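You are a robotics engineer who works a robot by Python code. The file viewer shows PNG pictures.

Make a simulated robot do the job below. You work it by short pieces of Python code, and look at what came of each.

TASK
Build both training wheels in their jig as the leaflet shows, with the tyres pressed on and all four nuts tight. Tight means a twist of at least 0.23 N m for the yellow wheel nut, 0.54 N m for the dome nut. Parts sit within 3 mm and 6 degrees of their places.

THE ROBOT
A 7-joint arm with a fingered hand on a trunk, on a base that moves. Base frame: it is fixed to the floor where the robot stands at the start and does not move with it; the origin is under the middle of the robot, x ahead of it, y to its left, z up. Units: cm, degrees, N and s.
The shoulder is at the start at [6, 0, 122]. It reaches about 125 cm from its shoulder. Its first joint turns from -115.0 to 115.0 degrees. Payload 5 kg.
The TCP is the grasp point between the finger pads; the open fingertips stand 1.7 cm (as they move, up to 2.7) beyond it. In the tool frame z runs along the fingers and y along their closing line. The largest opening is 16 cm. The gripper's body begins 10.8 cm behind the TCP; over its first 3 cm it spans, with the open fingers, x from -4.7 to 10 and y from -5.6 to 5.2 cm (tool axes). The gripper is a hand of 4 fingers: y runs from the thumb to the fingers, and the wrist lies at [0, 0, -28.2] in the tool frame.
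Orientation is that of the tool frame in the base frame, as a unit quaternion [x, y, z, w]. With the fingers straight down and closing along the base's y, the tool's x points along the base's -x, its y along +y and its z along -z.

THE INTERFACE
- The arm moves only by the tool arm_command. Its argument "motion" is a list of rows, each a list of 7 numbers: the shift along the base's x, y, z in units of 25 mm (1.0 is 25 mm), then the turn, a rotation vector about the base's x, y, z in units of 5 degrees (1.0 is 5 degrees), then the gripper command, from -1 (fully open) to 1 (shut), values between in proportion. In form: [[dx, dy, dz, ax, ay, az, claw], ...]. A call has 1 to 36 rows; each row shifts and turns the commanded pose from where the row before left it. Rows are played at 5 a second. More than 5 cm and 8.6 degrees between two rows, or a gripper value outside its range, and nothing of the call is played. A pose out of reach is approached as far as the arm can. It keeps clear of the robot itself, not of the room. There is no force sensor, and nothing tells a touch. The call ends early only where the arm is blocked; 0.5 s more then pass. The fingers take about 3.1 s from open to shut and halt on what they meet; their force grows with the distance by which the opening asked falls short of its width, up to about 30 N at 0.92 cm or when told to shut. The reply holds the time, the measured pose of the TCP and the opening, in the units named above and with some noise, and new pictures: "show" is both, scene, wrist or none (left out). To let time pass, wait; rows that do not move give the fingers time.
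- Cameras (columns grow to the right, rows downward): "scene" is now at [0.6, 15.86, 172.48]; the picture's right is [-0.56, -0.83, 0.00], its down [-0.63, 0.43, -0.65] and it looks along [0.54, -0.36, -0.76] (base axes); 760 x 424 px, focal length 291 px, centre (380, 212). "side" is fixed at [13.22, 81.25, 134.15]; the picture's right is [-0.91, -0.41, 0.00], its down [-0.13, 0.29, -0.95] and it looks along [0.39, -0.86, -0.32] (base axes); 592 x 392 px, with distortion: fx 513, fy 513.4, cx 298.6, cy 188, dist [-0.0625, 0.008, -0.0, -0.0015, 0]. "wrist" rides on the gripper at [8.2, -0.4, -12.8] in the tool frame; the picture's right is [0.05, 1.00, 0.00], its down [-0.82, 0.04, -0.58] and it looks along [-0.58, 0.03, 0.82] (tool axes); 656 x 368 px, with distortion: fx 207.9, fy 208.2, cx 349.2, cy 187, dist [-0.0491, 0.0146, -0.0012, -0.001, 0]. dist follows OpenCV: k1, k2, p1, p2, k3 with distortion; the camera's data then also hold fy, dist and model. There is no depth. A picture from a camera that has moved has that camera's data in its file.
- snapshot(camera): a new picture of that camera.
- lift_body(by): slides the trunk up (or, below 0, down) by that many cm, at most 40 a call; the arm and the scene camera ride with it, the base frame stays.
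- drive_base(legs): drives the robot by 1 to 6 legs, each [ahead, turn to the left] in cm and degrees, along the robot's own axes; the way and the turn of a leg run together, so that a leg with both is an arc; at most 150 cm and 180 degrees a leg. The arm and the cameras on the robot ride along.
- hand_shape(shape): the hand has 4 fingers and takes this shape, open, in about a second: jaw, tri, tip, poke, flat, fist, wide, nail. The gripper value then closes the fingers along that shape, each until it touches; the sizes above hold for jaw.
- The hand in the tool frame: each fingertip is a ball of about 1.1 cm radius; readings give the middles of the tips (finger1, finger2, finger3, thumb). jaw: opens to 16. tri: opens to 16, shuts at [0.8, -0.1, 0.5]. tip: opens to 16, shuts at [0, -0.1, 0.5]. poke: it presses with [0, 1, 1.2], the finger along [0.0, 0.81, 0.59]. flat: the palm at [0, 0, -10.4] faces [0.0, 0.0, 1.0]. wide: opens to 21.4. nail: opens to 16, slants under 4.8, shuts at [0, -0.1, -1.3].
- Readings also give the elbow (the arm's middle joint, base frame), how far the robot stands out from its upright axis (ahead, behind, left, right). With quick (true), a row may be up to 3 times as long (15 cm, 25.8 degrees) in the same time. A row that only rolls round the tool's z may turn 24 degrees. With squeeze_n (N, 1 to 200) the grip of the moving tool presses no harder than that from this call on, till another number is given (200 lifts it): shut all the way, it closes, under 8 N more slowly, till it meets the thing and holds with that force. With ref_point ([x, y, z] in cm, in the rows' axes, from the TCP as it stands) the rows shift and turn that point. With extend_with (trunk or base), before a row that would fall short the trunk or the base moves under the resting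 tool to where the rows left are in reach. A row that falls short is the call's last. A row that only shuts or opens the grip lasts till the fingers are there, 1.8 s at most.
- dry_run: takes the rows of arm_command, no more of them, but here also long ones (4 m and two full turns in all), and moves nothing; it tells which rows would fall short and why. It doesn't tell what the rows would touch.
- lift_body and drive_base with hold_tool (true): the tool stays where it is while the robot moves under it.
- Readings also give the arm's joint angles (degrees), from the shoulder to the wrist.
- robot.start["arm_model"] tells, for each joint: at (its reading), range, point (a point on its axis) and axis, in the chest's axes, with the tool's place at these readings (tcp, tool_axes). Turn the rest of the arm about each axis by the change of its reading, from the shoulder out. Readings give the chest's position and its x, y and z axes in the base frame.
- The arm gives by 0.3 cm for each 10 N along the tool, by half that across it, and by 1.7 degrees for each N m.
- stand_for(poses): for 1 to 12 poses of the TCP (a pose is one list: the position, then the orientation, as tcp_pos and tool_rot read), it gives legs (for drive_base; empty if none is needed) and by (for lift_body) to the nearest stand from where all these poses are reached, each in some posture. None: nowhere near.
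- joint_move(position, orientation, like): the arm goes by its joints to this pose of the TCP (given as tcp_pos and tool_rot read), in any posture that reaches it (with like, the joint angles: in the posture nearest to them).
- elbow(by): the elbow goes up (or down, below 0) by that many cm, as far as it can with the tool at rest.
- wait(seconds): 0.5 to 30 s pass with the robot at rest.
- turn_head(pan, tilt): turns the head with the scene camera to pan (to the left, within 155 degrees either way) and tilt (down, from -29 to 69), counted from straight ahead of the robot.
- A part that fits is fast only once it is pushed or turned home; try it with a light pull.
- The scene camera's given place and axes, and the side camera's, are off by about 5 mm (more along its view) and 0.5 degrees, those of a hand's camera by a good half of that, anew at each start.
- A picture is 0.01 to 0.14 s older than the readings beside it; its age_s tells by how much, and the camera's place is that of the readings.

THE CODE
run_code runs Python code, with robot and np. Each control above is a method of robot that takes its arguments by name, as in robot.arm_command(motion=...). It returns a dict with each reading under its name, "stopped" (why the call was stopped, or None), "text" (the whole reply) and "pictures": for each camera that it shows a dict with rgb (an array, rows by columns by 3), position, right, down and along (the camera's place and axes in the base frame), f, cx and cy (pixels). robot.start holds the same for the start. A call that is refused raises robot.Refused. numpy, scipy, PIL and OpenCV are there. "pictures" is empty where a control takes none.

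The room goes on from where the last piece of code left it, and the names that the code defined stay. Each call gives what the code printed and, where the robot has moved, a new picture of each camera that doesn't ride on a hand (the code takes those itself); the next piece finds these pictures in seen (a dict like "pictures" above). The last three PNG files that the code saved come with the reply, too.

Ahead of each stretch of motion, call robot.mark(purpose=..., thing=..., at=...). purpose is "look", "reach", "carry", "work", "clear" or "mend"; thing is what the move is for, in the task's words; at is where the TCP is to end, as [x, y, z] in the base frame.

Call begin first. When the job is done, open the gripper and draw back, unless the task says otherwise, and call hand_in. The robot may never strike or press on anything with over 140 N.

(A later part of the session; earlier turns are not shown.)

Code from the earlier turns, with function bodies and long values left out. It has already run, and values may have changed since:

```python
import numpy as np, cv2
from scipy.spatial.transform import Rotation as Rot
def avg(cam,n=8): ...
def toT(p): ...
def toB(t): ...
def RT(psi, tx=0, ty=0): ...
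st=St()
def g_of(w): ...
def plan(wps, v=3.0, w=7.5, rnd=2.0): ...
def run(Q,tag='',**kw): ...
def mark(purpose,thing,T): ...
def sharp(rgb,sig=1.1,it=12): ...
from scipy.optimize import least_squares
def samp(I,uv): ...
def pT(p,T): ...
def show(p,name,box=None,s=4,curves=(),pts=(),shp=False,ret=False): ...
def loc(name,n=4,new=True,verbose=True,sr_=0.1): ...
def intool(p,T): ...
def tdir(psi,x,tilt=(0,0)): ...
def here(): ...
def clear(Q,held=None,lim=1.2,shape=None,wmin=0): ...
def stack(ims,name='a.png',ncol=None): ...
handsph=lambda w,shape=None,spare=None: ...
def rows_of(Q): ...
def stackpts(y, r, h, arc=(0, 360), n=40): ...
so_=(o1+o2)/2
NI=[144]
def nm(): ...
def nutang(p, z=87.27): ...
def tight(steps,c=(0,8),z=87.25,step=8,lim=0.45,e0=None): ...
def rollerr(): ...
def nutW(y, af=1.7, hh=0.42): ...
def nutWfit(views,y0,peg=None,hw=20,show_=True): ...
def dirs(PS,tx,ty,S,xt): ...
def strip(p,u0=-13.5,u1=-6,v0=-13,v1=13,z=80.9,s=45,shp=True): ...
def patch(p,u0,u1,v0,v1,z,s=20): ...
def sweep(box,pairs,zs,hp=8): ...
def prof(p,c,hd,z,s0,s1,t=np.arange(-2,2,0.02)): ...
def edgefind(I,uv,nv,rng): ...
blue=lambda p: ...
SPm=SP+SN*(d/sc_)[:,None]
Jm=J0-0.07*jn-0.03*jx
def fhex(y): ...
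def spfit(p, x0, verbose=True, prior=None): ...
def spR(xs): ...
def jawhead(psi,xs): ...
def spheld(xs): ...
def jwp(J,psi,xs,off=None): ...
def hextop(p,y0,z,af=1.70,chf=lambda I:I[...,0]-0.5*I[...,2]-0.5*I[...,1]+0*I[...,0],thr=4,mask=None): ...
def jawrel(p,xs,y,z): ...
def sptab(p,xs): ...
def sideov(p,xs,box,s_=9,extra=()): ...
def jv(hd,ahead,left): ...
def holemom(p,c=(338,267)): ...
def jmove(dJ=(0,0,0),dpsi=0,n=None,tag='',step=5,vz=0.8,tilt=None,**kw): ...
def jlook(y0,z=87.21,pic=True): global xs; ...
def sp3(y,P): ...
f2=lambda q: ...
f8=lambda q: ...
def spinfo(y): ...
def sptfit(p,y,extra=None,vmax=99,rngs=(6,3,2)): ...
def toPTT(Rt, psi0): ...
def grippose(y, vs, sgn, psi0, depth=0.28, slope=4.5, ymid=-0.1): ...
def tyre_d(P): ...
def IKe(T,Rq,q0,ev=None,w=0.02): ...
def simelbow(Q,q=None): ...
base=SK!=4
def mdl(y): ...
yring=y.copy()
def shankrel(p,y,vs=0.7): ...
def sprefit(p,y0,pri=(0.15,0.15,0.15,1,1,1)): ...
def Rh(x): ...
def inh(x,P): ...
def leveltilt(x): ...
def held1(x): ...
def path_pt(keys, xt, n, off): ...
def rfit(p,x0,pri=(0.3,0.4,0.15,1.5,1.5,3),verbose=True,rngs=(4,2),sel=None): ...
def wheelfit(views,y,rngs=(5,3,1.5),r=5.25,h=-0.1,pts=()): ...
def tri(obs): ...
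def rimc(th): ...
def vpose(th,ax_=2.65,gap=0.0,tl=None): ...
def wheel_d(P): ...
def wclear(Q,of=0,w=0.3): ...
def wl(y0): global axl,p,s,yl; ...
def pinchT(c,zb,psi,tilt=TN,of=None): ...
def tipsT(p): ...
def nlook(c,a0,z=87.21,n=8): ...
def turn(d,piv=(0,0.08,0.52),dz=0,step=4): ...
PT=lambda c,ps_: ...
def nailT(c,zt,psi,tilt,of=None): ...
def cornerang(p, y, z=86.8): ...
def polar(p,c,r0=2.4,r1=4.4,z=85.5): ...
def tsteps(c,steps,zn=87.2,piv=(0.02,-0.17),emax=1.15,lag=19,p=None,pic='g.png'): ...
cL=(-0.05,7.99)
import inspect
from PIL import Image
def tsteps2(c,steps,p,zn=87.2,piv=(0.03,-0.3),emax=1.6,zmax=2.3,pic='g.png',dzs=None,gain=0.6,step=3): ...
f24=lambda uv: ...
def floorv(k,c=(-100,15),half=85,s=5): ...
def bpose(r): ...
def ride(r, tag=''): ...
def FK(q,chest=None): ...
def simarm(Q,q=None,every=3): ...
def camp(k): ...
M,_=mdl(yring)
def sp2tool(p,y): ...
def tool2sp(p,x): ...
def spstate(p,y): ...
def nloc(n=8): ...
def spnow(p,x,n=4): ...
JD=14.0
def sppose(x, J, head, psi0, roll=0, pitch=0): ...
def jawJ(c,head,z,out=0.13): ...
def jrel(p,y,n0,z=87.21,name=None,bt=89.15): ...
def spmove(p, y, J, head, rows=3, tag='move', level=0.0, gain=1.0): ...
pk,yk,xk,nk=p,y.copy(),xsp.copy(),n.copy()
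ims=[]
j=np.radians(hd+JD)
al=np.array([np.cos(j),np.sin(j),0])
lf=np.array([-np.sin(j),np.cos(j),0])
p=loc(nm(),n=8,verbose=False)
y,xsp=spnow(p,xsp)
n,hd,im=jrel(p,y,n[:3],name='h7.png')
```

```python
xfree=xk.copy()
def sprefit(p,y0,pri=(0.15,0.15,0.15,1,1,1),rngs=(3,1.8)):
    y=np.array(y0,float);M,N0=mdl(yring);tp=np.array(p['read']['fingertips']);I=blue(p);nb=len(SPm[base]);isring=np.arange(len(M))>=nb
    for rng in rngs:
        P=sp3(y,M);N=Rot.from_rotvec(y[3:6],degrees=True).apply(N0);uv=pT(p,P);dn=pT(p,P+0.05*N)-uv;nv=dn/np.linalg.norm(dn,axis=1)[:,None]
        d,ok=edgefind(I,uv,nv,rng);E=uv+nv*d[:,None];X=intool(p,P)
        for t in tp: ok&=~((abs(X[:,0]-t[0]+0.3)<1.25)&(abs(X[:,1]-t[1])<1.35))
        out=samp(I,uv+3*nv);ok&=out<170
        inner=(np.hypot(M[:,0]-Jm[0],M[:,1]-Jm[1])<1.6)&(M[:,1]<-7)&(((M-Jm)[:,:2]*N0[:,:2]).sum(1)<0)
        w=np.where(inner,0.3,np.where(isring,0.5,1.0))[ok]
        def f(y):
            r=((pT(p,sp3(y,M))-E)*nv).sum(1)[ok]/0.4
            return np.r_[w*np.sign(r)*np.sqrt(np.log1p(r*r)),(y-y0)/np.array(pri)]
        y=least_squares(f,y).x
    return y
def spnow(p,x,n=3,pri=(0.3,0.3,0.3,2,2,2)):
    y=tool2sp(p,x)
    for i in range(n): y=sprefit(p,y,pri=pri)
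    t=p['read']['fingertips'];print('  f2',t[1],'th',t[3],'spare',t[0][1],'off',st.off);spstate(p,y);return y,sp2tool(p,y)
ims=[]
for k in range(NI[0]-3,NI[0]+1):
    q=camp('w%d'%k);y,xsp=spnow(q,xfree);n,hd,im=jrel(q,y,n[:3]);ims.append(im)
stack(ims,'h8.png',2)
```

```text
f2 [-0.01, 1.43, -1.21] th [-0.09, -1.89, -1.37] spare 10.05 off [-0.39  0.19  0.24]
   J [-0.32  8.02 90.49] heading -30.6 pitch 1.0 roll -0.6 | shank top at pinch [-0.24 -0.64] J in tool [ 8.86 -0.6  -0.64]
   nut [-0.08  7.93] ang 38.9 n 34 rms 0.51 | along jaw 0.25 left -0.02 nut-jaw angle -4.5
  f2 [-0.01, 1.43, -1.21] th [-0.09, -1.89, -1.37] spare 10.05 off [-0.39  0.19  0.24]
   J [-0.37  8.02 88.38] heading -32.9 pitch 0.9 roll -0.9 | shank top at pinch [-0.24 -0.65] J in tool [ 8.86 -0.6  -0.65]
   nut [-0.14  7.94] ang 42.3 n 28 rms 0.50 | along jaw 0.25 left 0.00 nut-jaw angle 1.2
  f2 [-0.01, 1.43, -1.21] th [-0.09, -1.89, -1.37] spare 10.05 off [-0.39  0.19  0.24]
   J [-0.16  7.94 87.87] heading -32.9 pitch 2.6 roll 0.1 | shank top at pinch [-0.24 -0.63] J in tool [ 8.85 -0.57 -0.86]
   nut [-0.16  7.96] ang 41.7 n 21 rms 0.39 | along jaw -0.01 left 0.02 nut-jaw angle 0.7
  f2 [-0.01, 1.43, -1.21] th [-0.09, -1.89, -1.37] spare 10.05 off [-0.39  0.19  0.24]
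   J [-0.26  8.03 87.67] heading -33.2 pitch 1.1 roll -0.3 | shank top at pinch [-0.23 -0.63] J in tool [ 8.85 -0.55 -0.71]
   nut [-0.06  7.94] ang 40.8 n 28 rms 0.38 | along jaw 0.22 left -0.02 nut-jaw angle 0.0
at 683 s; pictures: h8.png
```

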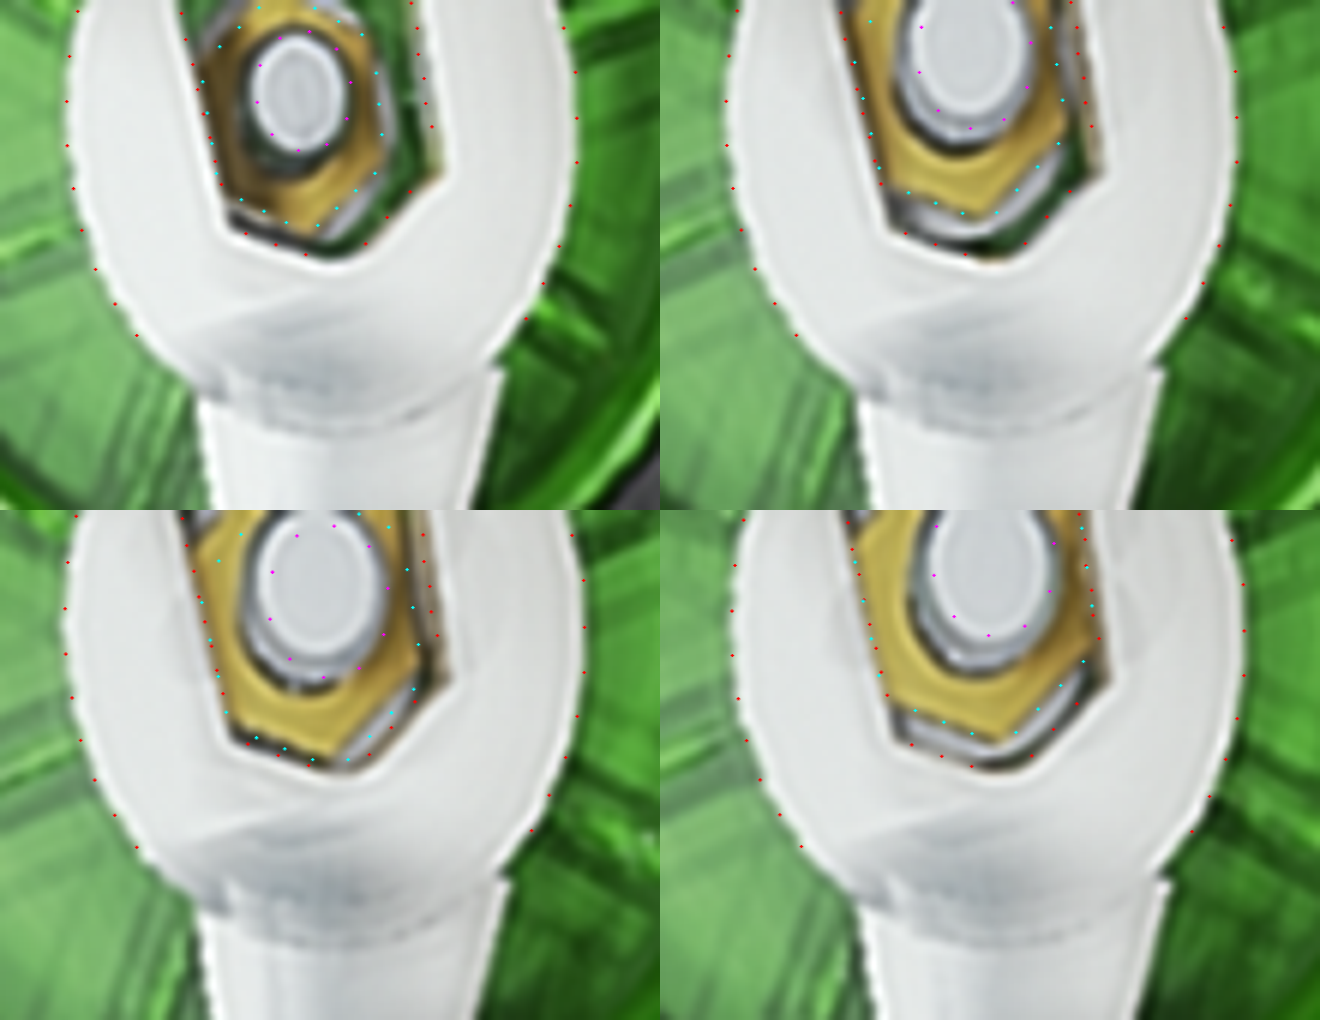

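```python
def sparc(p,y,n,c,d,dz=0,gain=0.7,step=2.0,tag='spanner'):
    # turn about the nut's centre (as it lies in the tool), easing it toward c
    xn=intool(p,[n[0],n[1],y[2]]);c0=here()+tdir(st.psi,xn,st.tilt);e=np.r_[(np.array(c[:2])-n[:2])*gain,dz];k=max(2,int(np.ceil(abs(d)/step)))
    return run(np.array([np.r_[c0+e*min(1,2*a)-tdir(st.psi+d*a,xn,st.tilt),st.psi+d*a,st.tilt,st.g] for a in np.arange(1,k+1)/k]),tag,quiet=True)
def spsee(x,n,z=87.21,bt=89.15):
    p=loc(nm(),n=8,verbose=False);y,x=spnow(p,x);n,hd,im=jrel(p,y,n[:3],z=z,bt=bt);e=np.degrees((p['R']*st.R.inv()).as_rotvec())
    print('   psi %.1f lag across %.2f along %.2f roll %.2f'%(st.psi,st.off@tdir(st.psi,(0,1,0)),st.off@tdir(st.psi,(1,0,0)),e[2]))
    return p,y,x,n,hd,im
p=camp('w%d'%NI[0]);ims=[]
sparc(p,y,n,cL,0,dz=-0.38);p,y,xsp,n,hd,im=spsee(xsp,n);ims.append(im)
if y[2]<87.45:
    for d in(-5,-3):
        sparc(p,y,n,cL,d);p,y,xsp,n,hd,im=spsee(xsp,n+[0,0,d/2,0]);ims.append(im)
        if np.hypot(n[0]-cL[0],n[1]-cL[1])>0.2 or abs(xsp[1]+0.57)>0.25: break
stack(ims,'h9.png')
```

```text
f2 [-0.01, 1.43, -1.21] th [-0.09, -1.89, -1.37] spare 10.05 off [-0.43  0.16  0.23]
   J [-0.29  8.05 87.51] heading -33.1 pitch 2.7 roll -0.8 | shank top at pinch [-0.23 -0.61] J in tool [ 8.85 -0.54 -0.95]
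   nut [-0.06  7.96] ang 43.1 n 26 rms 0.33 | along jaw 0.25 left -0.01 nut-jaw angle 2.2
   psi -213.9 lag across 0.11 along -0.45 roll 0.12
at 684 s; pictures: scene, side, h9.png
```

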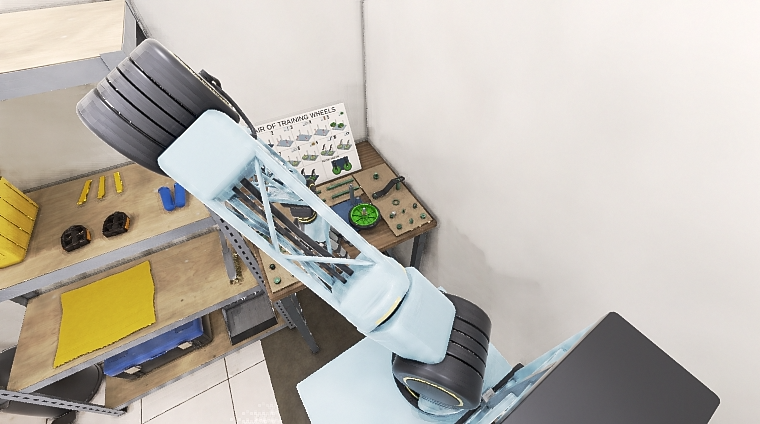

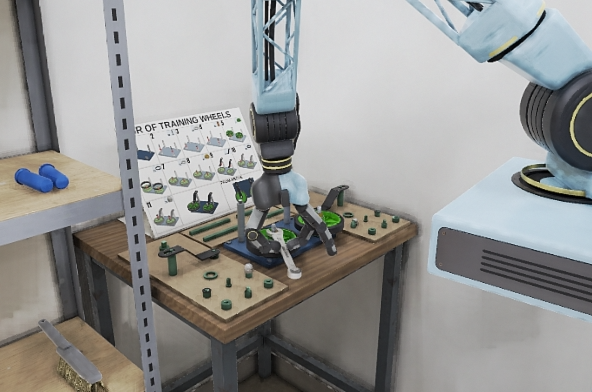

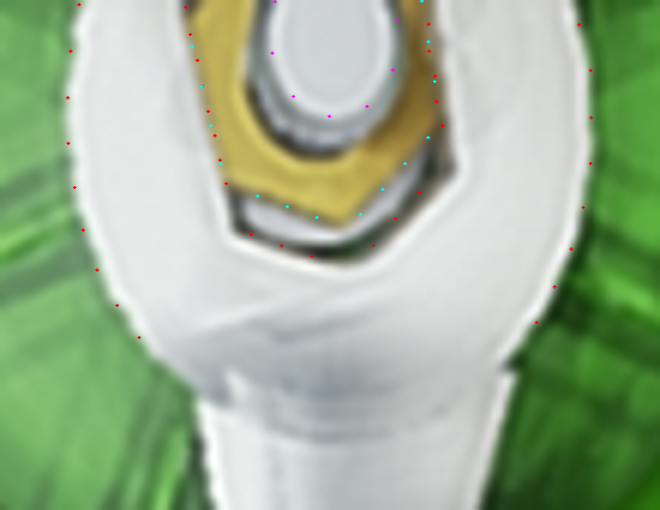

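```python
ims=[]
for d in(-3,-2,-2):
    sparc(p,y,n,cL,d);p,y,xsp,n,hd,im=spsee(xsp,n+[0,0,d/2,0]);ims.append(im)
    if np.hypot(n[0]-cL[0],n[1]-cL[1])>0.2 or abs(xsp[1]+0.55)>0.15: break
stack(ims,'i1.png')
```

```text
f2 [-0.01, 1.43, -1.21] th [-0.09, -1.89, -1.37] spare 10.05 off [-0.48  0.18  0.19]
   J [-0.29  8.15 87.49] heading -35.8 pitch 2.8 roll -1.1 | shank top at pinch [-0.23 -0.62] J in tool [ 8.85 -0.53 -0.94]
   nut [-0.02  8.04] ang 40.1 n 26 rms 0.24 | along jaw 0.29 left -0.01 nut-jaw angle 1.9
   psi -216.9 lag across 0.14 along -0.49 roll 0.53
  f2 [-0.01, 1.43, -1.21] th [-0.09, -1.89, -1.37] spare 10.05 off [-0.41  0.24  0.28]
   J [-0.26  8.15 87.47] heading -38.0 pitch 2.2 roll -1.2 | shank top at pinch [-0.23 -0.61] J in tool [ 8.85 -0.52 -0.81]
   nut [-0.01  8.02] ang 38.2 n 26 rms 0.22 | along jaw 0.28 left -0.01 nut-jaw angle 2.2
   psi -218.9 lag across 0.07 along -0.47 roll 0.30
  f2 [-0.01, 1.43, -1.21] th [-0.09, -1.89, -1.37] spare 10.05 off [-0.41  0.26  0.18]
   J [-0.25  8.18 87.49] heading -39.8 pitch 2.9 roll -1.8 | shank top at pinch [-0.23 -0.63] J in tool [ 8.85 -0.56 -0.93]
   nut [0.01 8.04] ang 35.6 n 26 rms 0.25 | along jaw 0.29 left -0.02 nut-jaw angle 1.4
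   psi -220.9 lag across 0.07 along -0.48 roll 0.30
at 686 s; pictures: scene, side, i1.png
```

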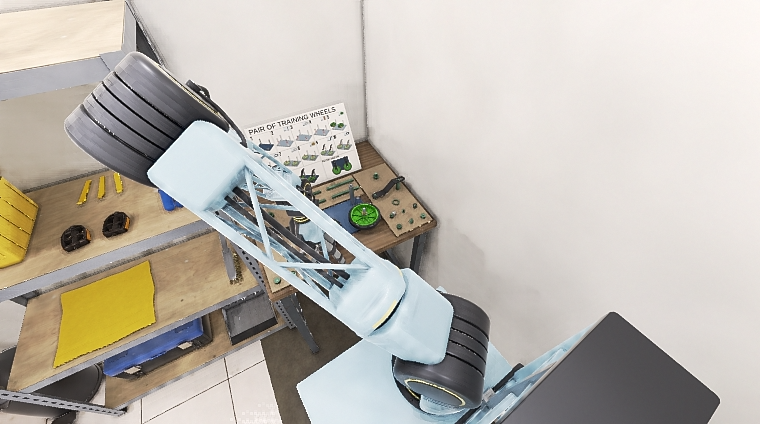

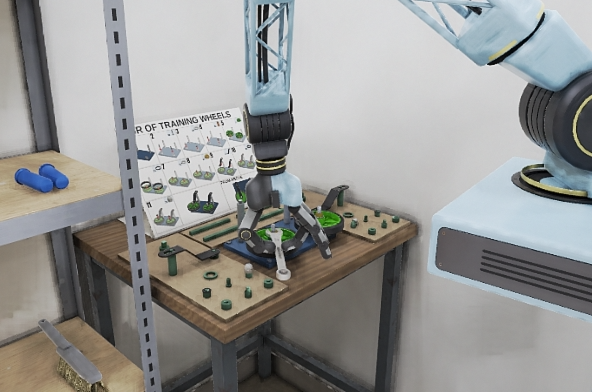

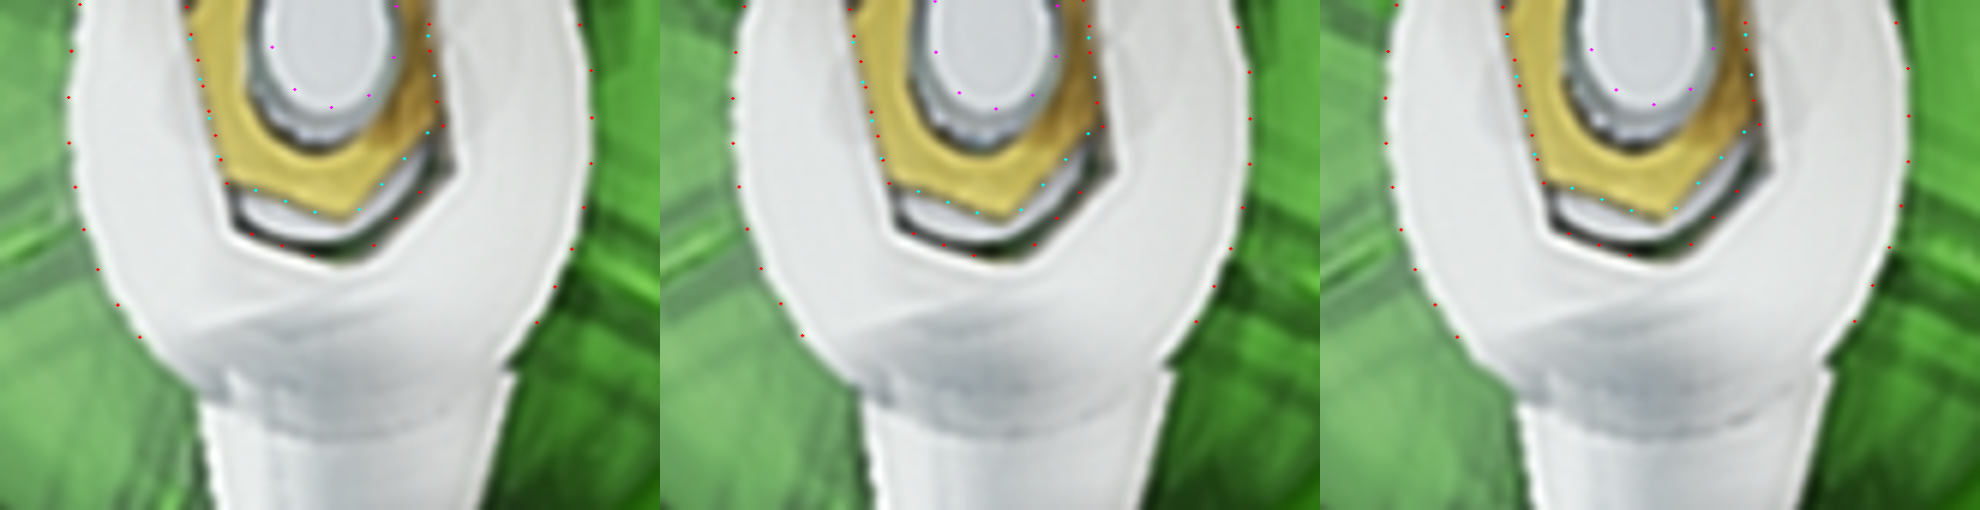

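```python
def sploop(c,steps,pic,z=87.21,bt=89.15,jy=-0.55,lim=0.2):
    global p,y,xsp,n,hd
    ims=[]
    for d in steps:
        sparc(p,y,n,c,d);p,y,xsp,n,hd,im=spsee(xsp,n+[0,0,d*0.8,0],z=z,bt=bt);ims.append(cv2.resize(im,None,fx=.6,fy=.6))
        if np.hypot(n[0]-c[0],n[1]-c[1])>lim or abs(xsp[1]-jy)>0.2: print('STOP');break
    stack(ims,pic,min(4,len(ims)))
sploop(cL,[-3,-3,-3,-3],'i2.png')
```

```text
f2 [-0.01, 1.43, -1.21] th [-0.09, -1.89, -1.37] spare 10.05 off [-0.44  0.17  0.15]
   J [-0.22  8.18 87.49] heading -41.8 pitch 2.9 roll -0.7 | shank top at pinch [-0.23 -0.65] J in tool [ 8.85 -0.65 -0.98]
   nut [0.04 8.03] ang 34.1 n 26 rms 0.28 | along jaw 0.30 left -0.01 nut-jaw angle 1.9
   psi -223.9 lag across 0.19 along -0.44 roll 0.70
  f2 [-0.01, 1.43, -1.21] th [-0.09, -1.89, -1.37] spare 10.05 off [-0.45  0.18  0.15]
   J [-0.25  8.19 87.5 ] heading -44.5 pitch 3.0 roll -0.8 | shank top at pinch [-0.22 -0.65] J in tool [ 8.85 -0.71 -0.99]
   nut [0.01 8.04] ang 32.1 n 25 rms 0.27 | along jaw 0.30 left -0.00 nut-jaw angle 2.6
   psi -226.9 lag across 0.21 along -0.44 roll 0.51
  f2 [-0.01, 1.43, -1.21] th [-0.09, -1.89, -1.37] spare 10.05 off [-0.41  0.19  0.25]
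   J [-0.22  8.19 87.57] heading -47.4 pitch 2.7 roll 0.5 | shank top at pinch [-0.21 -0.66] J in tool [ 8.85 -0.69 -0.93]
   nut [0.03 8.03] ang 28.7 n 26 rms 0.22 | along jaw 0.30 left -0.00 nut-jaw angle 2.1
   psi -229.9 lag across 0.19 along -0.41 roll 0.77
  f2 [-0.05, 1.37, -1.11] th [-0.09, -1.89, -1.37] spare 10.05 off [-0.46  0.27  0.21]
   J [-0.21  8.2  87.51] heading -50.0 pitch 3.2 roll 2.2 | shank top at pinch [-0.2  -0.54] J in tool [ 8.95 -0.79 -1.  ]
   nut [0.02 8.05] ang 27.7 n 25 rms 0.22 | along jaw 0.28 left 0.02 nut-jaw angle 3.7
   psi -232.9 lag across 0.20 along -0.49 roll 0.41
STOP
at 689 s; pictures: scene, side, i2.png
```

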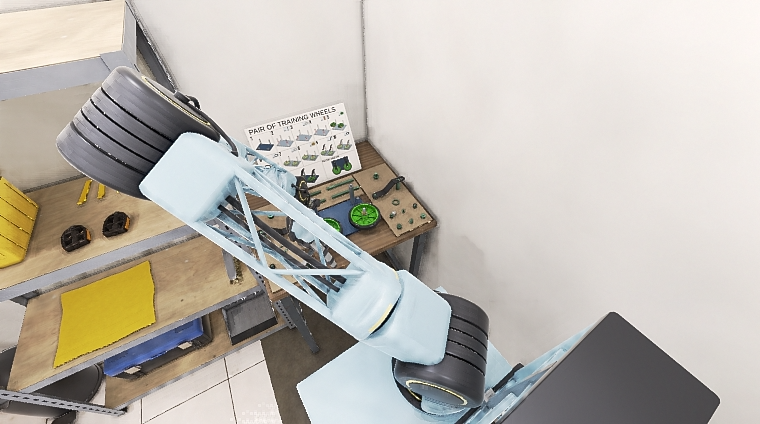

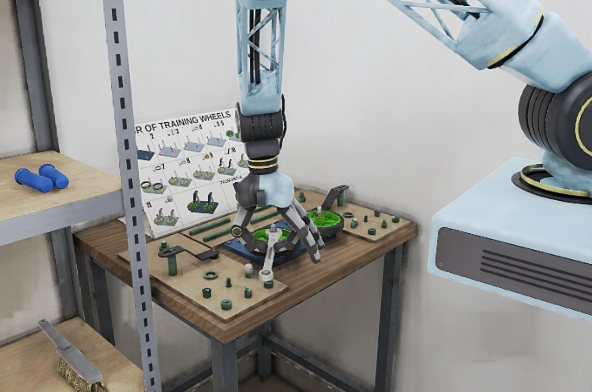

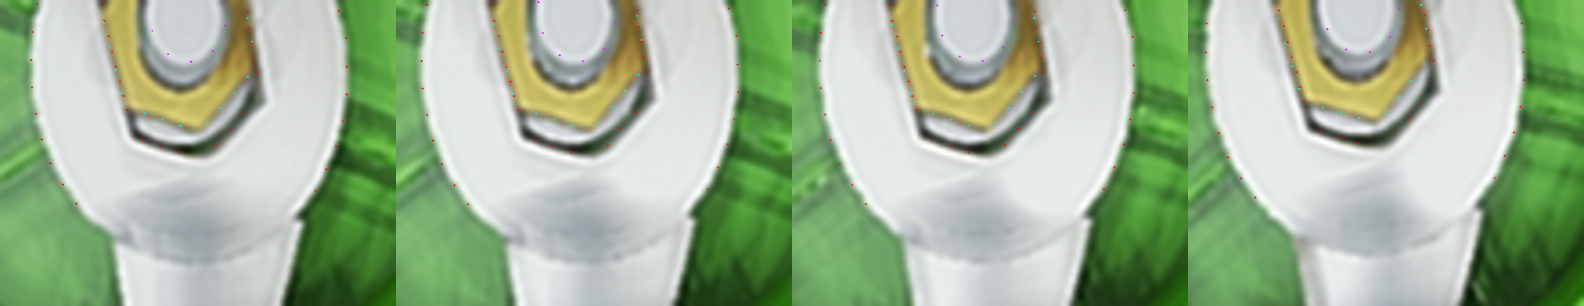

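```python
sparc(p,y,n,cL,3.0,gain=0.4);p,y,xsp,n,hd,im=spsee(xsp,n);stack([im],'i3.png')
```

```text
f2 [-0.05, 1.37, -1.11] th [-0.09, -1.89, -1.37] spare 10.05 off [-0.37  0.23  0.28]
   J [-0.21  8.09 87.6 ] heading -47.4 pitch 3.4 roll 0.8 | shank top at pinch [-0.21 -0.54] J in tool [ 8.95 -0.74 -1.  ]
   nut [0.02 7.94] ang 29.1 n 25 rms 0.18 | along jaw 0.27 left 0.00 nut-jaw angle 2.5
   psi -229.9 lag across 0.13 along -0.42 roll 0.32
at 690 s; pictures: scene, side, i3.png
```

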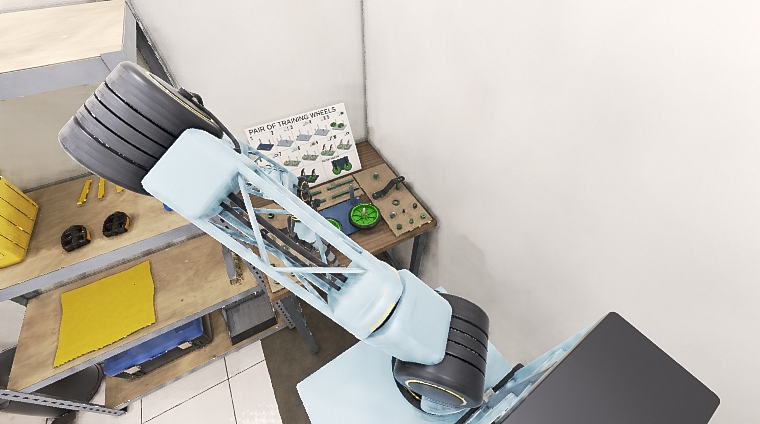

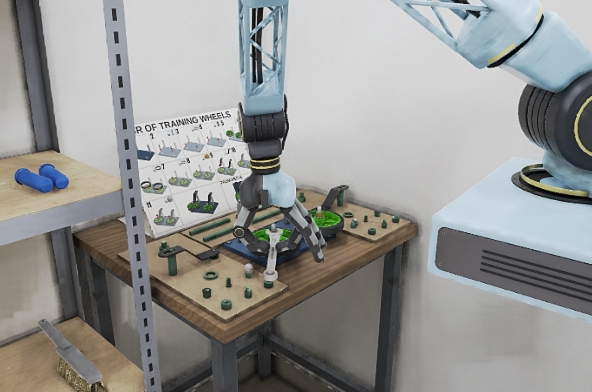

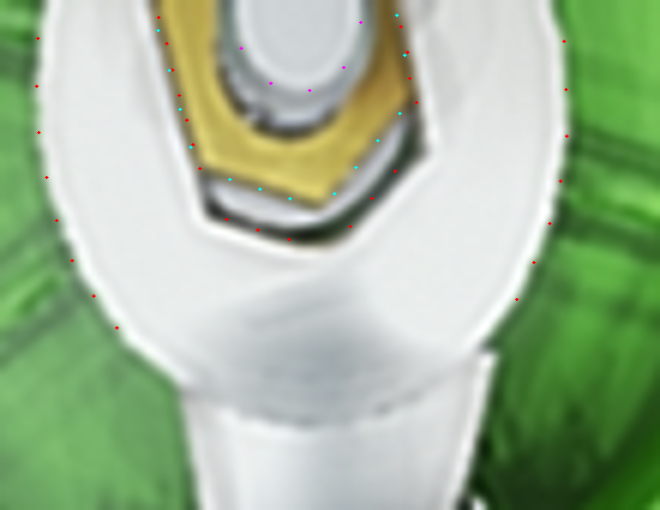

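```python
mark('clear','left yellow wheel nut',here()+[0,0,3.5])
xn=intool(p,[n[0],n[1],y[2]]);c0=here()+tdir(st.psi,xn,st.tilt)
run(np.array([np.r_[c0+[-0.04*a,0.03*a,dz]-tdir(st.psi+1.8*a,xn,st.tilt),st.psi+1.8*a,st.tilt,1.0] for a,dz in((0.6,0.1),(1,0.3),(1,0.6),(1,0.9),(1,1.2))]),'off')
p,y,xsp,n,hd,im=spsee(xsp+[0,0,0.25,0,0,0],n);stack([im],'i4.png')
```

```text
off t 691.3 T [-6.81 14.38 87.71] err [-0.3   0.44  0.16] rot [0.01 0.45 0.16] w 0.72 j7 104.7 
  ELBOW [-28.69  30.49 152.8 ]
  f2 [0.0, 0.91, -1.53] th [0.0, -1.69, -1.59] spare 10.05 off [-0.36  0.38  0.22]
   J [-0.43  8.47 88.55] heading -45.3 pitch 4.5 roll 1.0 | shank top at pinch [-0.21 -0.2 ] J in tool [ 8.67 -0.77 -0.8 ]
   nut [-0.04  8.  ] ang 34.8 n 7 rms 0.62 | along jaw 0.57 left -0.19 nut-jaw angle 6.2
   psi -228.1 lag across 0.01 along -0.53 roll 0.30
at 691 s; pictures: scene, side, i4.png
```

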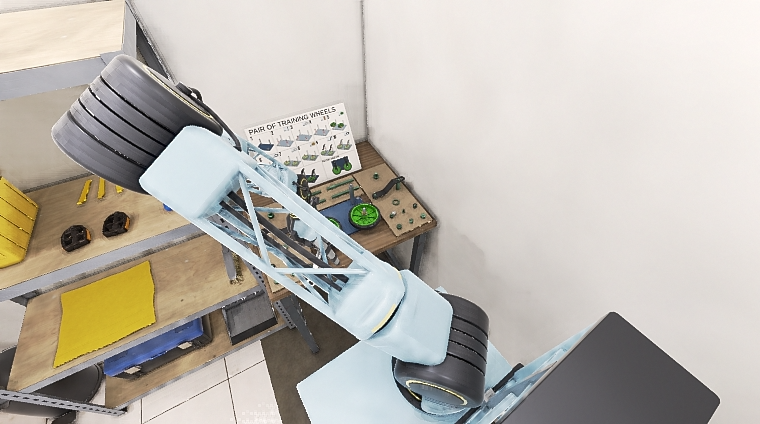

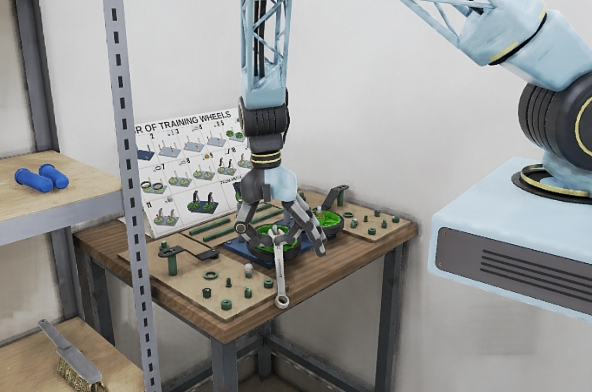

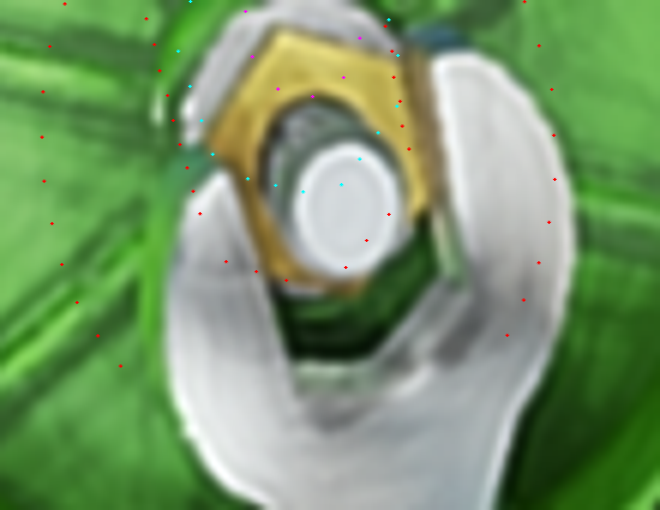

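```python
s=avg('side',10);Image.fromarray(cv2.resize(np.clip(sharp(s['rgb']),0,255).astype(np.uint8)[190:325,200:370],None,fx=8,fy=8,interpolation=cv2.INTER_CUBIC)).save('j1.png')
show(p,'j2.png',s=2.4,shp=True);print(st.last['text'],so_)
```

```text
t: 691.3
tcp_pos: [57.59, -6.21, 87.71]
tool_rot: [0.836, -0.547, -0.021, 0.034]
width: 0.72
shape: nail
fingertips: [[3.02, 10.05, 0.3], [0.0, 0.91, -1.53], [-3.04, 9.51, 0.39], [0.0, -1.69, -1.59]]
joint angles: [-38.3, 47.6, -39.9, 120.9, 50.7, 34.3, 104.7]
elbow: [41.96, 16.01, 152.8]
joints allow a turn about the tool's z of: [80.0, -360.0]
trunk travel left (down, up): [-57.3, 41.7]
robot x, y, heading: [-0.32, 3.19, -13.1]
stands out: [67.3, 31.0, 35.0, 35.0]
chest position: [-0.25, 3.55, 121.71]
chest axes: [[0.9735, -0.2285, -0.0001], [0.2285, 0.9735, -0.0002], [0.0001, 0.0002, 1.0]]
head pan, tilt: [-34.1, 49.6] [-2.81  0.1 ]
at 691 s; pictures: j1.png, j2.png
```

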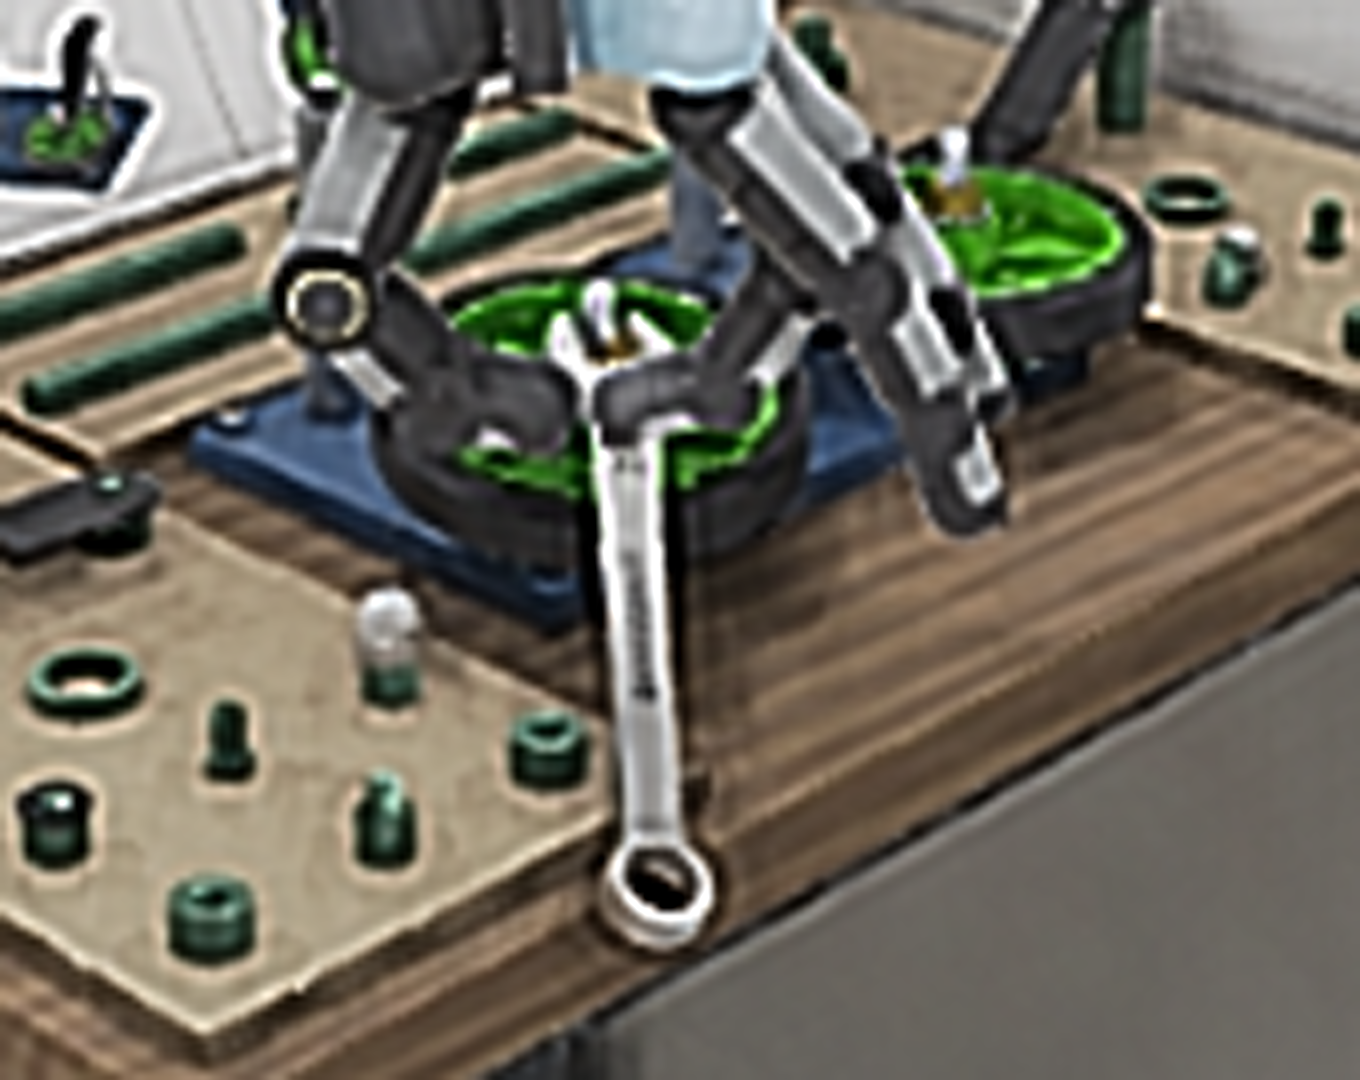

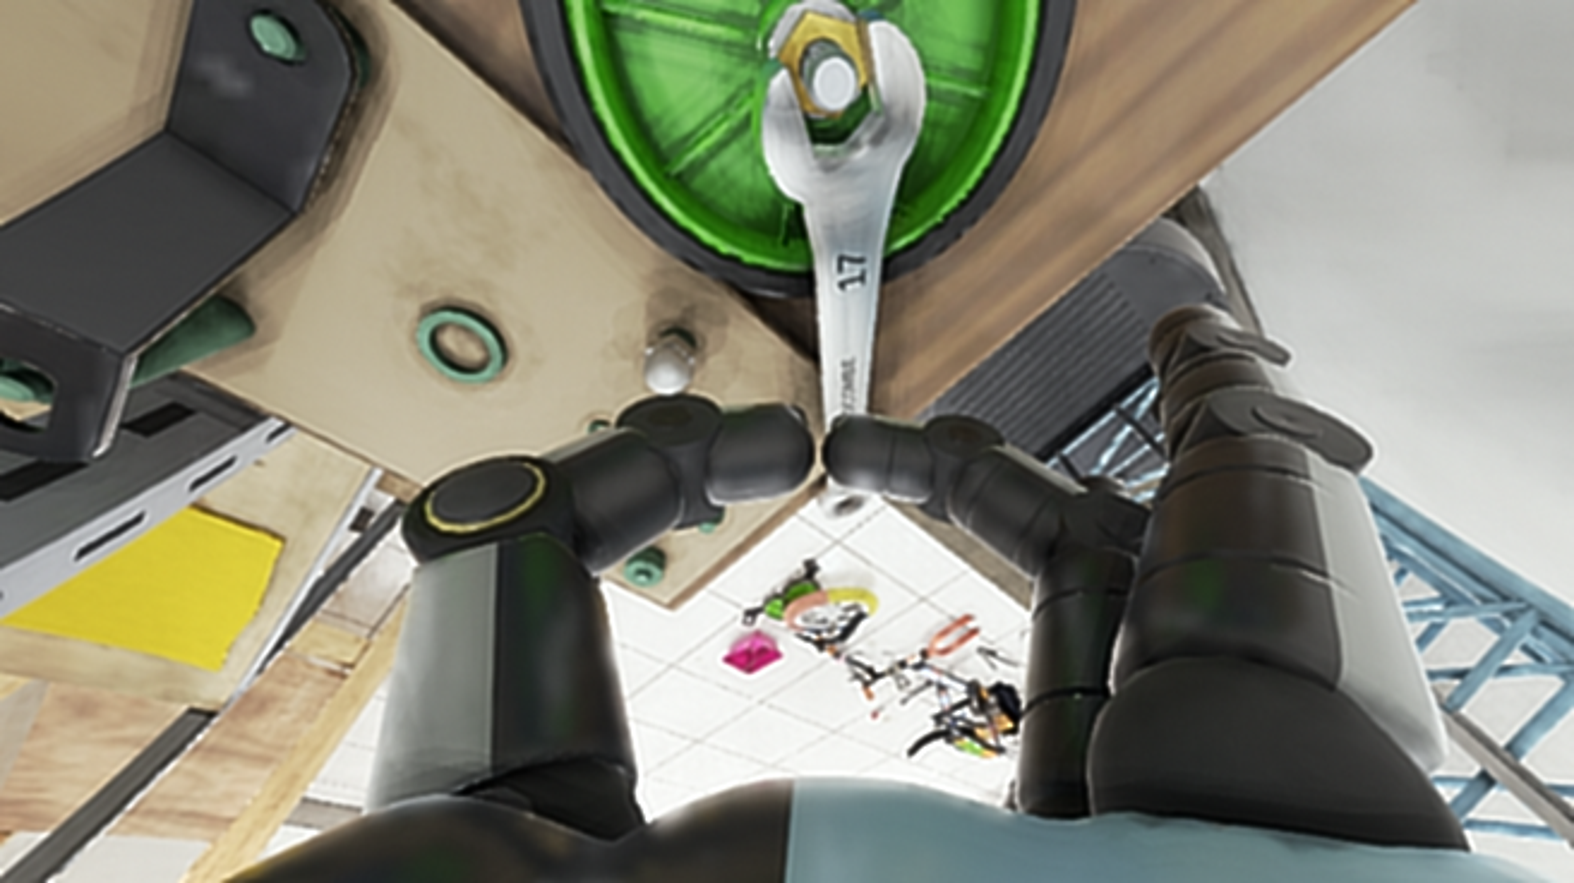

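```python
fs8=lambda uv:(np.array(uv)+.5)/8-.5+[200,190]
def fitpts(y0,W,S):
    f=lambda y:np.concatenate([(pT(p,sp3(y,[m]))[0]-uv) for m,uv in W]+[(pT(s,sp3(y,[m]))[0]+so_-uv) for m,uv in S]+[(y[3:]-y0[3:])/20])
    so=least_squares(f,y0,x_scale=[.1,.1,.1,1,1,1]);print(so.fun.round(1));return so.x
rc=yring[8:11];f6=lambda uv:(np.array(uv)+.5)/6-.5+[290,0]
W=[(rc,f24((843,503))),([-10.75,-9.1,80.8],f6((470,285))),([-9.2,-8.6,80.8],f6((298,405))),([-10.39,-10.75,80.8],f6((438,55))),([-8.68,-10.3,80.8],f6((220,172)))]
S=[(rc,fs8((660,880))),([-8.68,-10.3,80.8],fs8((560,315))),([-10.39,-10.75,80.8],fs8((640,322)))]
R0_=Rot.from_rotvec([0,0,50],degrees=True)*Rot.from_rotvec([-20,0,0],degrees=True)
y0=np.r_[-1.3,9,87.3,R0_.as_rotvec(degrees=True)]
y=fitpts(y0,W,S);spstate(p,y)
for i in range(3): y=sprefit(p,y,pri=(0.15,0.15,0.15,1,1,1))
spstate(p,y);spinfo(y)
yw,ax=wheelfit([(p,np.zeros(2),0.7,3,1.5),(s,so_,1.5,10,0.6)],[-0.5,8.4,85.9,-6,-7])
stack([show(p,'',(200,0,480,240),s=4,shp=True,ret=True,curves=[sp3(y,M),stackpts(yw,5.25,-0.1,n=90)[0]]),show(s,'',(230,200,330,320),s=8,shp=True,ret=True,curves=[pT(s,sp3(y,M))+so_,pT(s,stackpts(yw,5.25,-0.1,n=90)[0])+so_])],'j3.png')
```

```text
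[ 0.7  0.2 -1.4  0.7  0.3 -3.7 -0.6  2.1  1.4  0.2 -0.2  0.   1.2 -1.4 -1.7 -2.4  0.2 -0.9  0. ]
   J [-1.58  8.67 87.82] heading -42.6 pitch 23.6 roll 16.2 | shank top at pinch [0.56 3.4 ] J in tool [ 7.75 -0.12 -0.02]
   J [-1.58  8.66 87.69] heading -42.6 pitch 22.6 roll 16.9 | shank top at pinch [0.57 3.38] J in tool [ 7.75 -0.12  0.11]
axis to head [ 0.69 -0.62  0.37] heading -42.3 pitch 21.9 roll 16.9
-6 [-3.83 10.52 86.16]
-4 [-5.2  11.76 85.41]
-2 [-6.57 13.01 84.67]
0 [-7.94 14.26 83.92]
2 [-9.32 15.51 83.17]
4 [-10.69  16.76  82.43]
6 [-12.06  18.01  81.68]
8 [-13.43  19.26  80.93]
9.4 [-14.39  20.13  80.41]
  rim [ -0.56   8.35  86.1   -6.76 -10.96] axis [-0.19  0.12  0.97] lean 12.9 n [59, 51] 99 head bottom [ 0.08  7.96 82.84] nut mid [-0.74  8.46 87.05]
at 691 s; pictures: none, as the robot has not moved
```

View j3.png

```text
The path j3.png is not an absolute path, it should start with `/`. Maybe you meant /j3.png?
```

```python
stack([show(p,'',(200,0,480,240),s=4,shp=True,ret=True,curves=[sp3(y,M),stackpts(yw,5.25,-0.1,n=90)[0]]),show(s,'',(230,200,330,320),s=8,shp=True,ret=True,curves=[pT(s,sp3(y,M))+so_,pT(s,stackpts(yw,5.25,-0.1,n=90)[0])+so_])],'k1.png')
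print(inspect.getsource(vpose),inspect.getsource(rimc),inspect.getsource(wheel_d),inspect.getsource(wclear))
```

```text
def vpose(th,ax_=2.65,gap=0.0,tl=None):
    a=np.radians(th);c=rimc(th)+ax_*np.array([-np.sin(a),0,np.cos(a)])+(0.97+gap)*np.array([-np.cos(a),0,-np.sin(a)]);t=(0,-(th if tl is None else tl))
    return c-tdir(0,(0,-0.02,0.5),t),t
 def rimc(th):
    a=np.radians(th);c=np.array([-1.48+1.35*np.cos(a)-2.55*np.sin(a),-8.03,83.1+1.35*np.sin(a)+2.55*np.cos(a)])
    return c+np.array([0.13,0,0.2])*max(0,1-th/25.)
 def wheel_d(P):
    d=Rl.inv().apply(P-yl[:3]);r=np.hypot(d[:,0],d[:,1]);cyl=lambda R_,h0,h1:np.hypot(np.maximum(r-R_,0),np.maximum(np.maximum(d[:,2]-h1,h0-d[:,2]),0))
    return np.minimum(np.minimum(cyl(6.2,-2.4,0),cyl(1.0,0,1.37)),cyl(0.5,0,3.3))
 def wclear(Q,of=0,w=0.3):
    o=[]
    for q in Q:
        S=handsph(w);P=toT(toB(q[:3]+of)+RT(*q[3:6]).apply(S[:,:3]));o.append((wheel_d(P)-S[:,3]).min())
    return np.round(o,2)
at 691 s; pictures: none, as the robot has not moved
```

```python
import os;print(os.getcwd())
im=np.array(Image.open('k1.png'));print(im.shape);Image.fromarray(im).save('m1.png')
```

```text
/workdir/runs/start0
(960, 2240, 3)
at 691 s; pictures: none, as the robot has not moved
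```

View /workdir/runs/start0/m1.png

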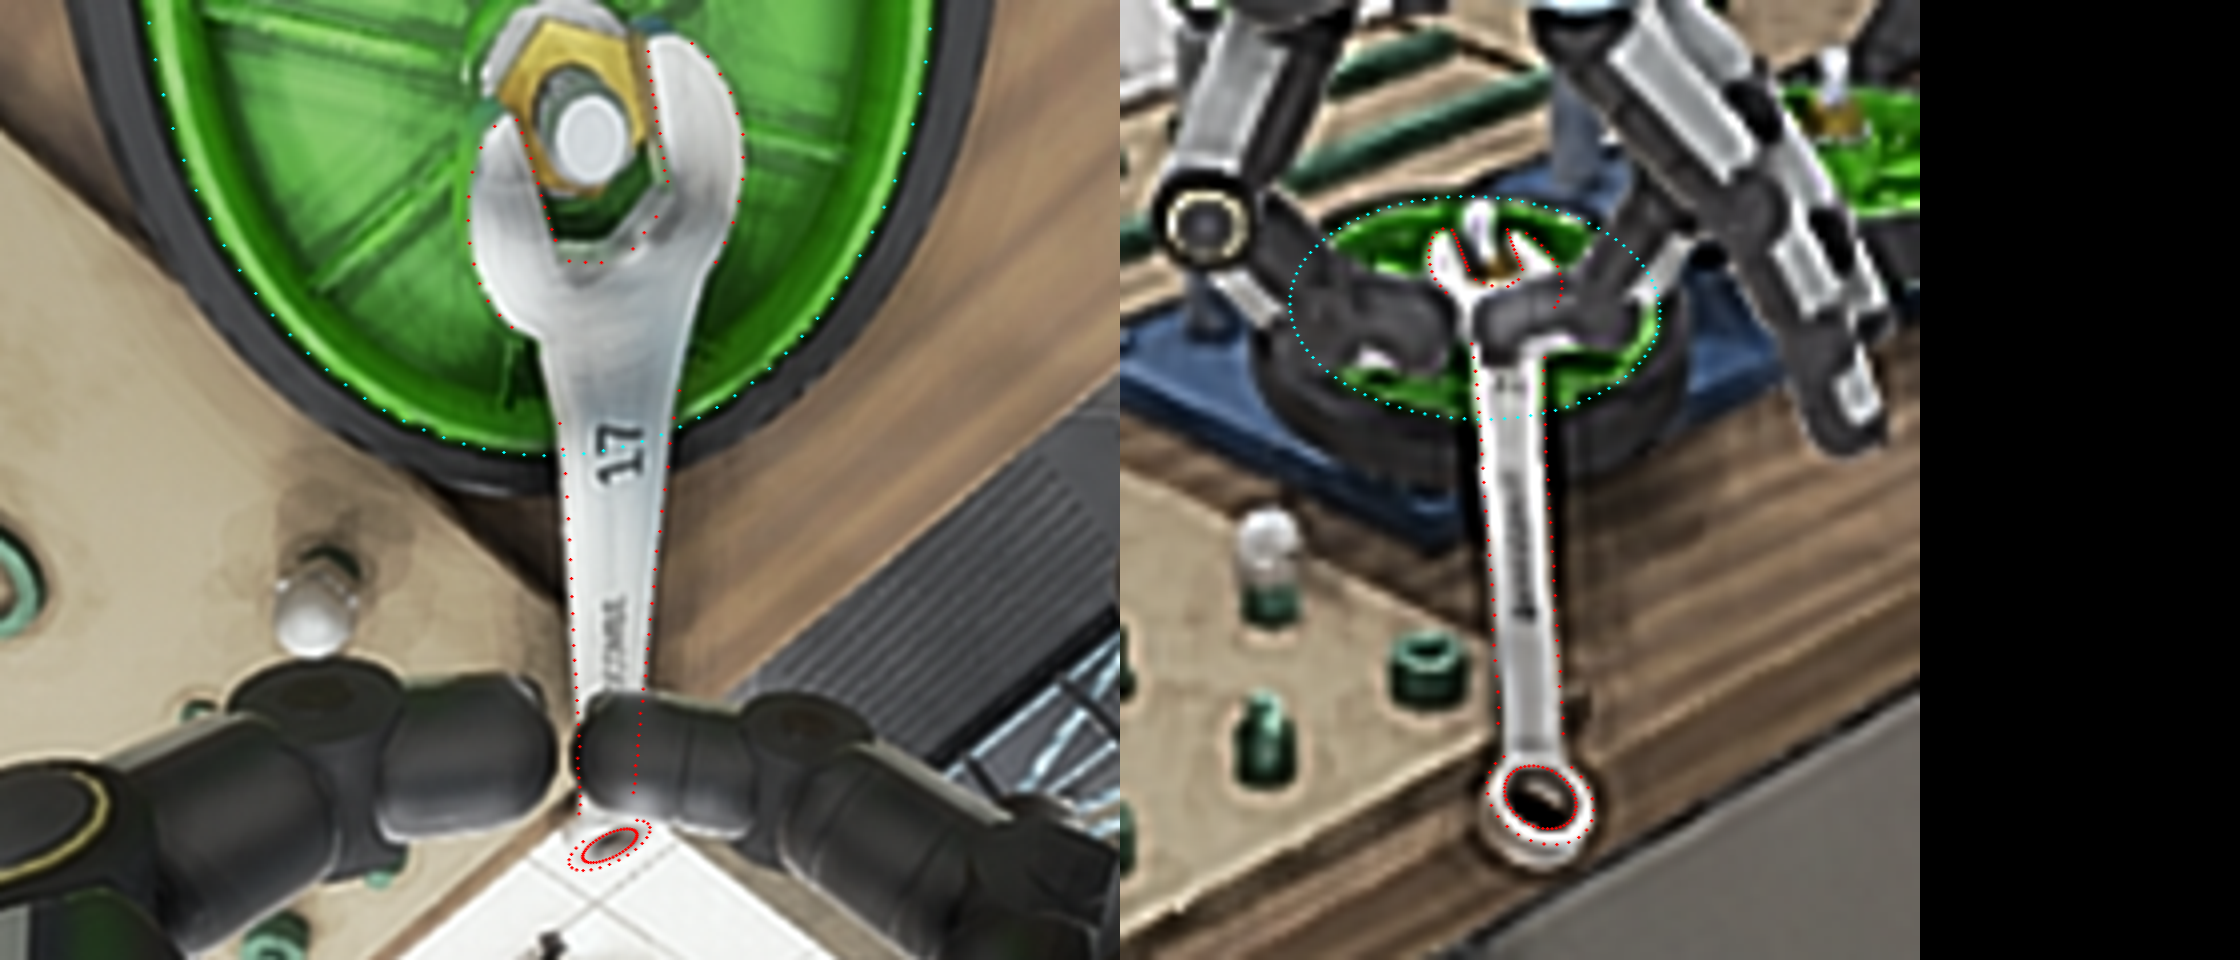

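```python
ysp=y.copy()
def gpose(y,vs,psi0,top=-1.7,ym=-0.2):
    R=Rot.from_rotvec(y[3:],degrees=True);a=R.apply([-0.007,-1,-0.013]);a/=np.linalg.norm(a);nn=R.apply([0,0,1]);nn-=a*(nn@a);nn/=np.linalg.norm(nn)
    Rt=np.c_[a,np.cross(-nn,a),-nn];q=toPTT(Rt,psi0);c=sp3(y,[[-10.04+0.007*vs,vs,80.89+0.013*vs]])[0]
    return c-Rt@np.array([0,ym,top]),q[0],(q[1],q[2]),nn
T,ps,tl,nn=gpose(ysp,-0.5,-222);print(T,ps,tl,nn)
of=np.array([-0.36,0.3,0.22])
Q=plan([(here()+[-0.6,0,0.4],None,2.8,None),(T-of+2.4*nn,ps,3.3,tl)],v=1.5,w=4,rnd=0.5)
Qf=np.vstack([Q,np.r_[T-of,ps,tl,g_of(3.3)]]);Qc=Qf.copy();Qc[:,:3]+=of
clear(Qc,lim=2.0);simarm(Qf)
def sp_d(P,y):
    d=Rot.from_rotvec(y[3:],degrees=True).inv().apply(P-y[:3])+Jm;hw=np.where(d[:,1]<-7,2.0,1.0)
    return np.linalg.norm(np.maximum(np.c_[abs(d[:,0]+10.0)-hw,abs(d[:,1])-10.8,abs(d[:,2]-80.6)-0.3],0),axis=1)
yl=yw.copy();Rl=Rot.from_rotvec([yl[3],yl[4],0],degrees=True)
for q in Qc:
    S=handsph(max(8*(1-q[6]),0.5));P=toT(toB(q[:3])+RT(*q[3:6]).apply(S[:,:3]));print(round((sp_d(P,ysp)-S[:,3]).min(),2),round((wheel_d(P)-S[:,3]).min(),2),end=' | ')
print(robot.dry_run(motion=rows_of(Qf))['text'])
```

```text
[-7.02 13.79 82.76] -218.69808368735679 (np.float64(17.53354090410804), np.float64(22.279092425404887)) [-0.47  0.    0.88]
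  clear: {'table': (0.28, '97%', [3.0, 12.0, -1.0]), 'pegDL': (0.54, '97%', [0.0, -6.0, -2.0])}
0 [  -7.   14.   88. -228.] q [-37.  48. -40. 121.  51.  34. 104.] elbow [-28.  30. 153.] wrist [ -5.  15. 116.] err 0.0
3 [  -7.   14.   88. -227.] q [-36.  45. -37. 125.  55.  26.  99.] elbow [-29.  29. 155.] wrist [ -8.  16. 116.] err 0.0
6 [  -7.   14.   86. -223.] q [ -9.  38.  -3. 132.  57.  -4.  88.] elbow [-26.  14. 158.] wrist [-14.  15. 114.] err 0.0
9 [  -8.   14.   85. -220.] q [ 10.  42.  18. 139.  33. -29. 103.] elbow [-22.   4. 156.] wrist [-19.  14. 111.] err 0.0
12 [  -7.   13.   83. -219.] q [ 13.  48.  19. 139.  26. -37. 105.] elbow [-19.   2. 152.] wrist [-20.  14. 107.] err 0.0
2.87 3.81 | 3.06 3.94 | 3.31 4.1 | 3.24 4.06 | 3.01 3.92 | 2.77 3.8 | 2.52 3.69 | 2.26 3.52 | 2.0 3.35 | 1.73 3.23 | 1.54 3.18 | 1.44 3.17 | 0.44 2.2 | every row is in reach
fingertips at the last pose, as now bent (base frame): [[51.2, -14.7, 80.8], [56.1, -6.9, 83.8], [48.8, -9.7, 78.6], [57.8, -5.5, 84.6]]
at 691 s; pictures: scene, side
```

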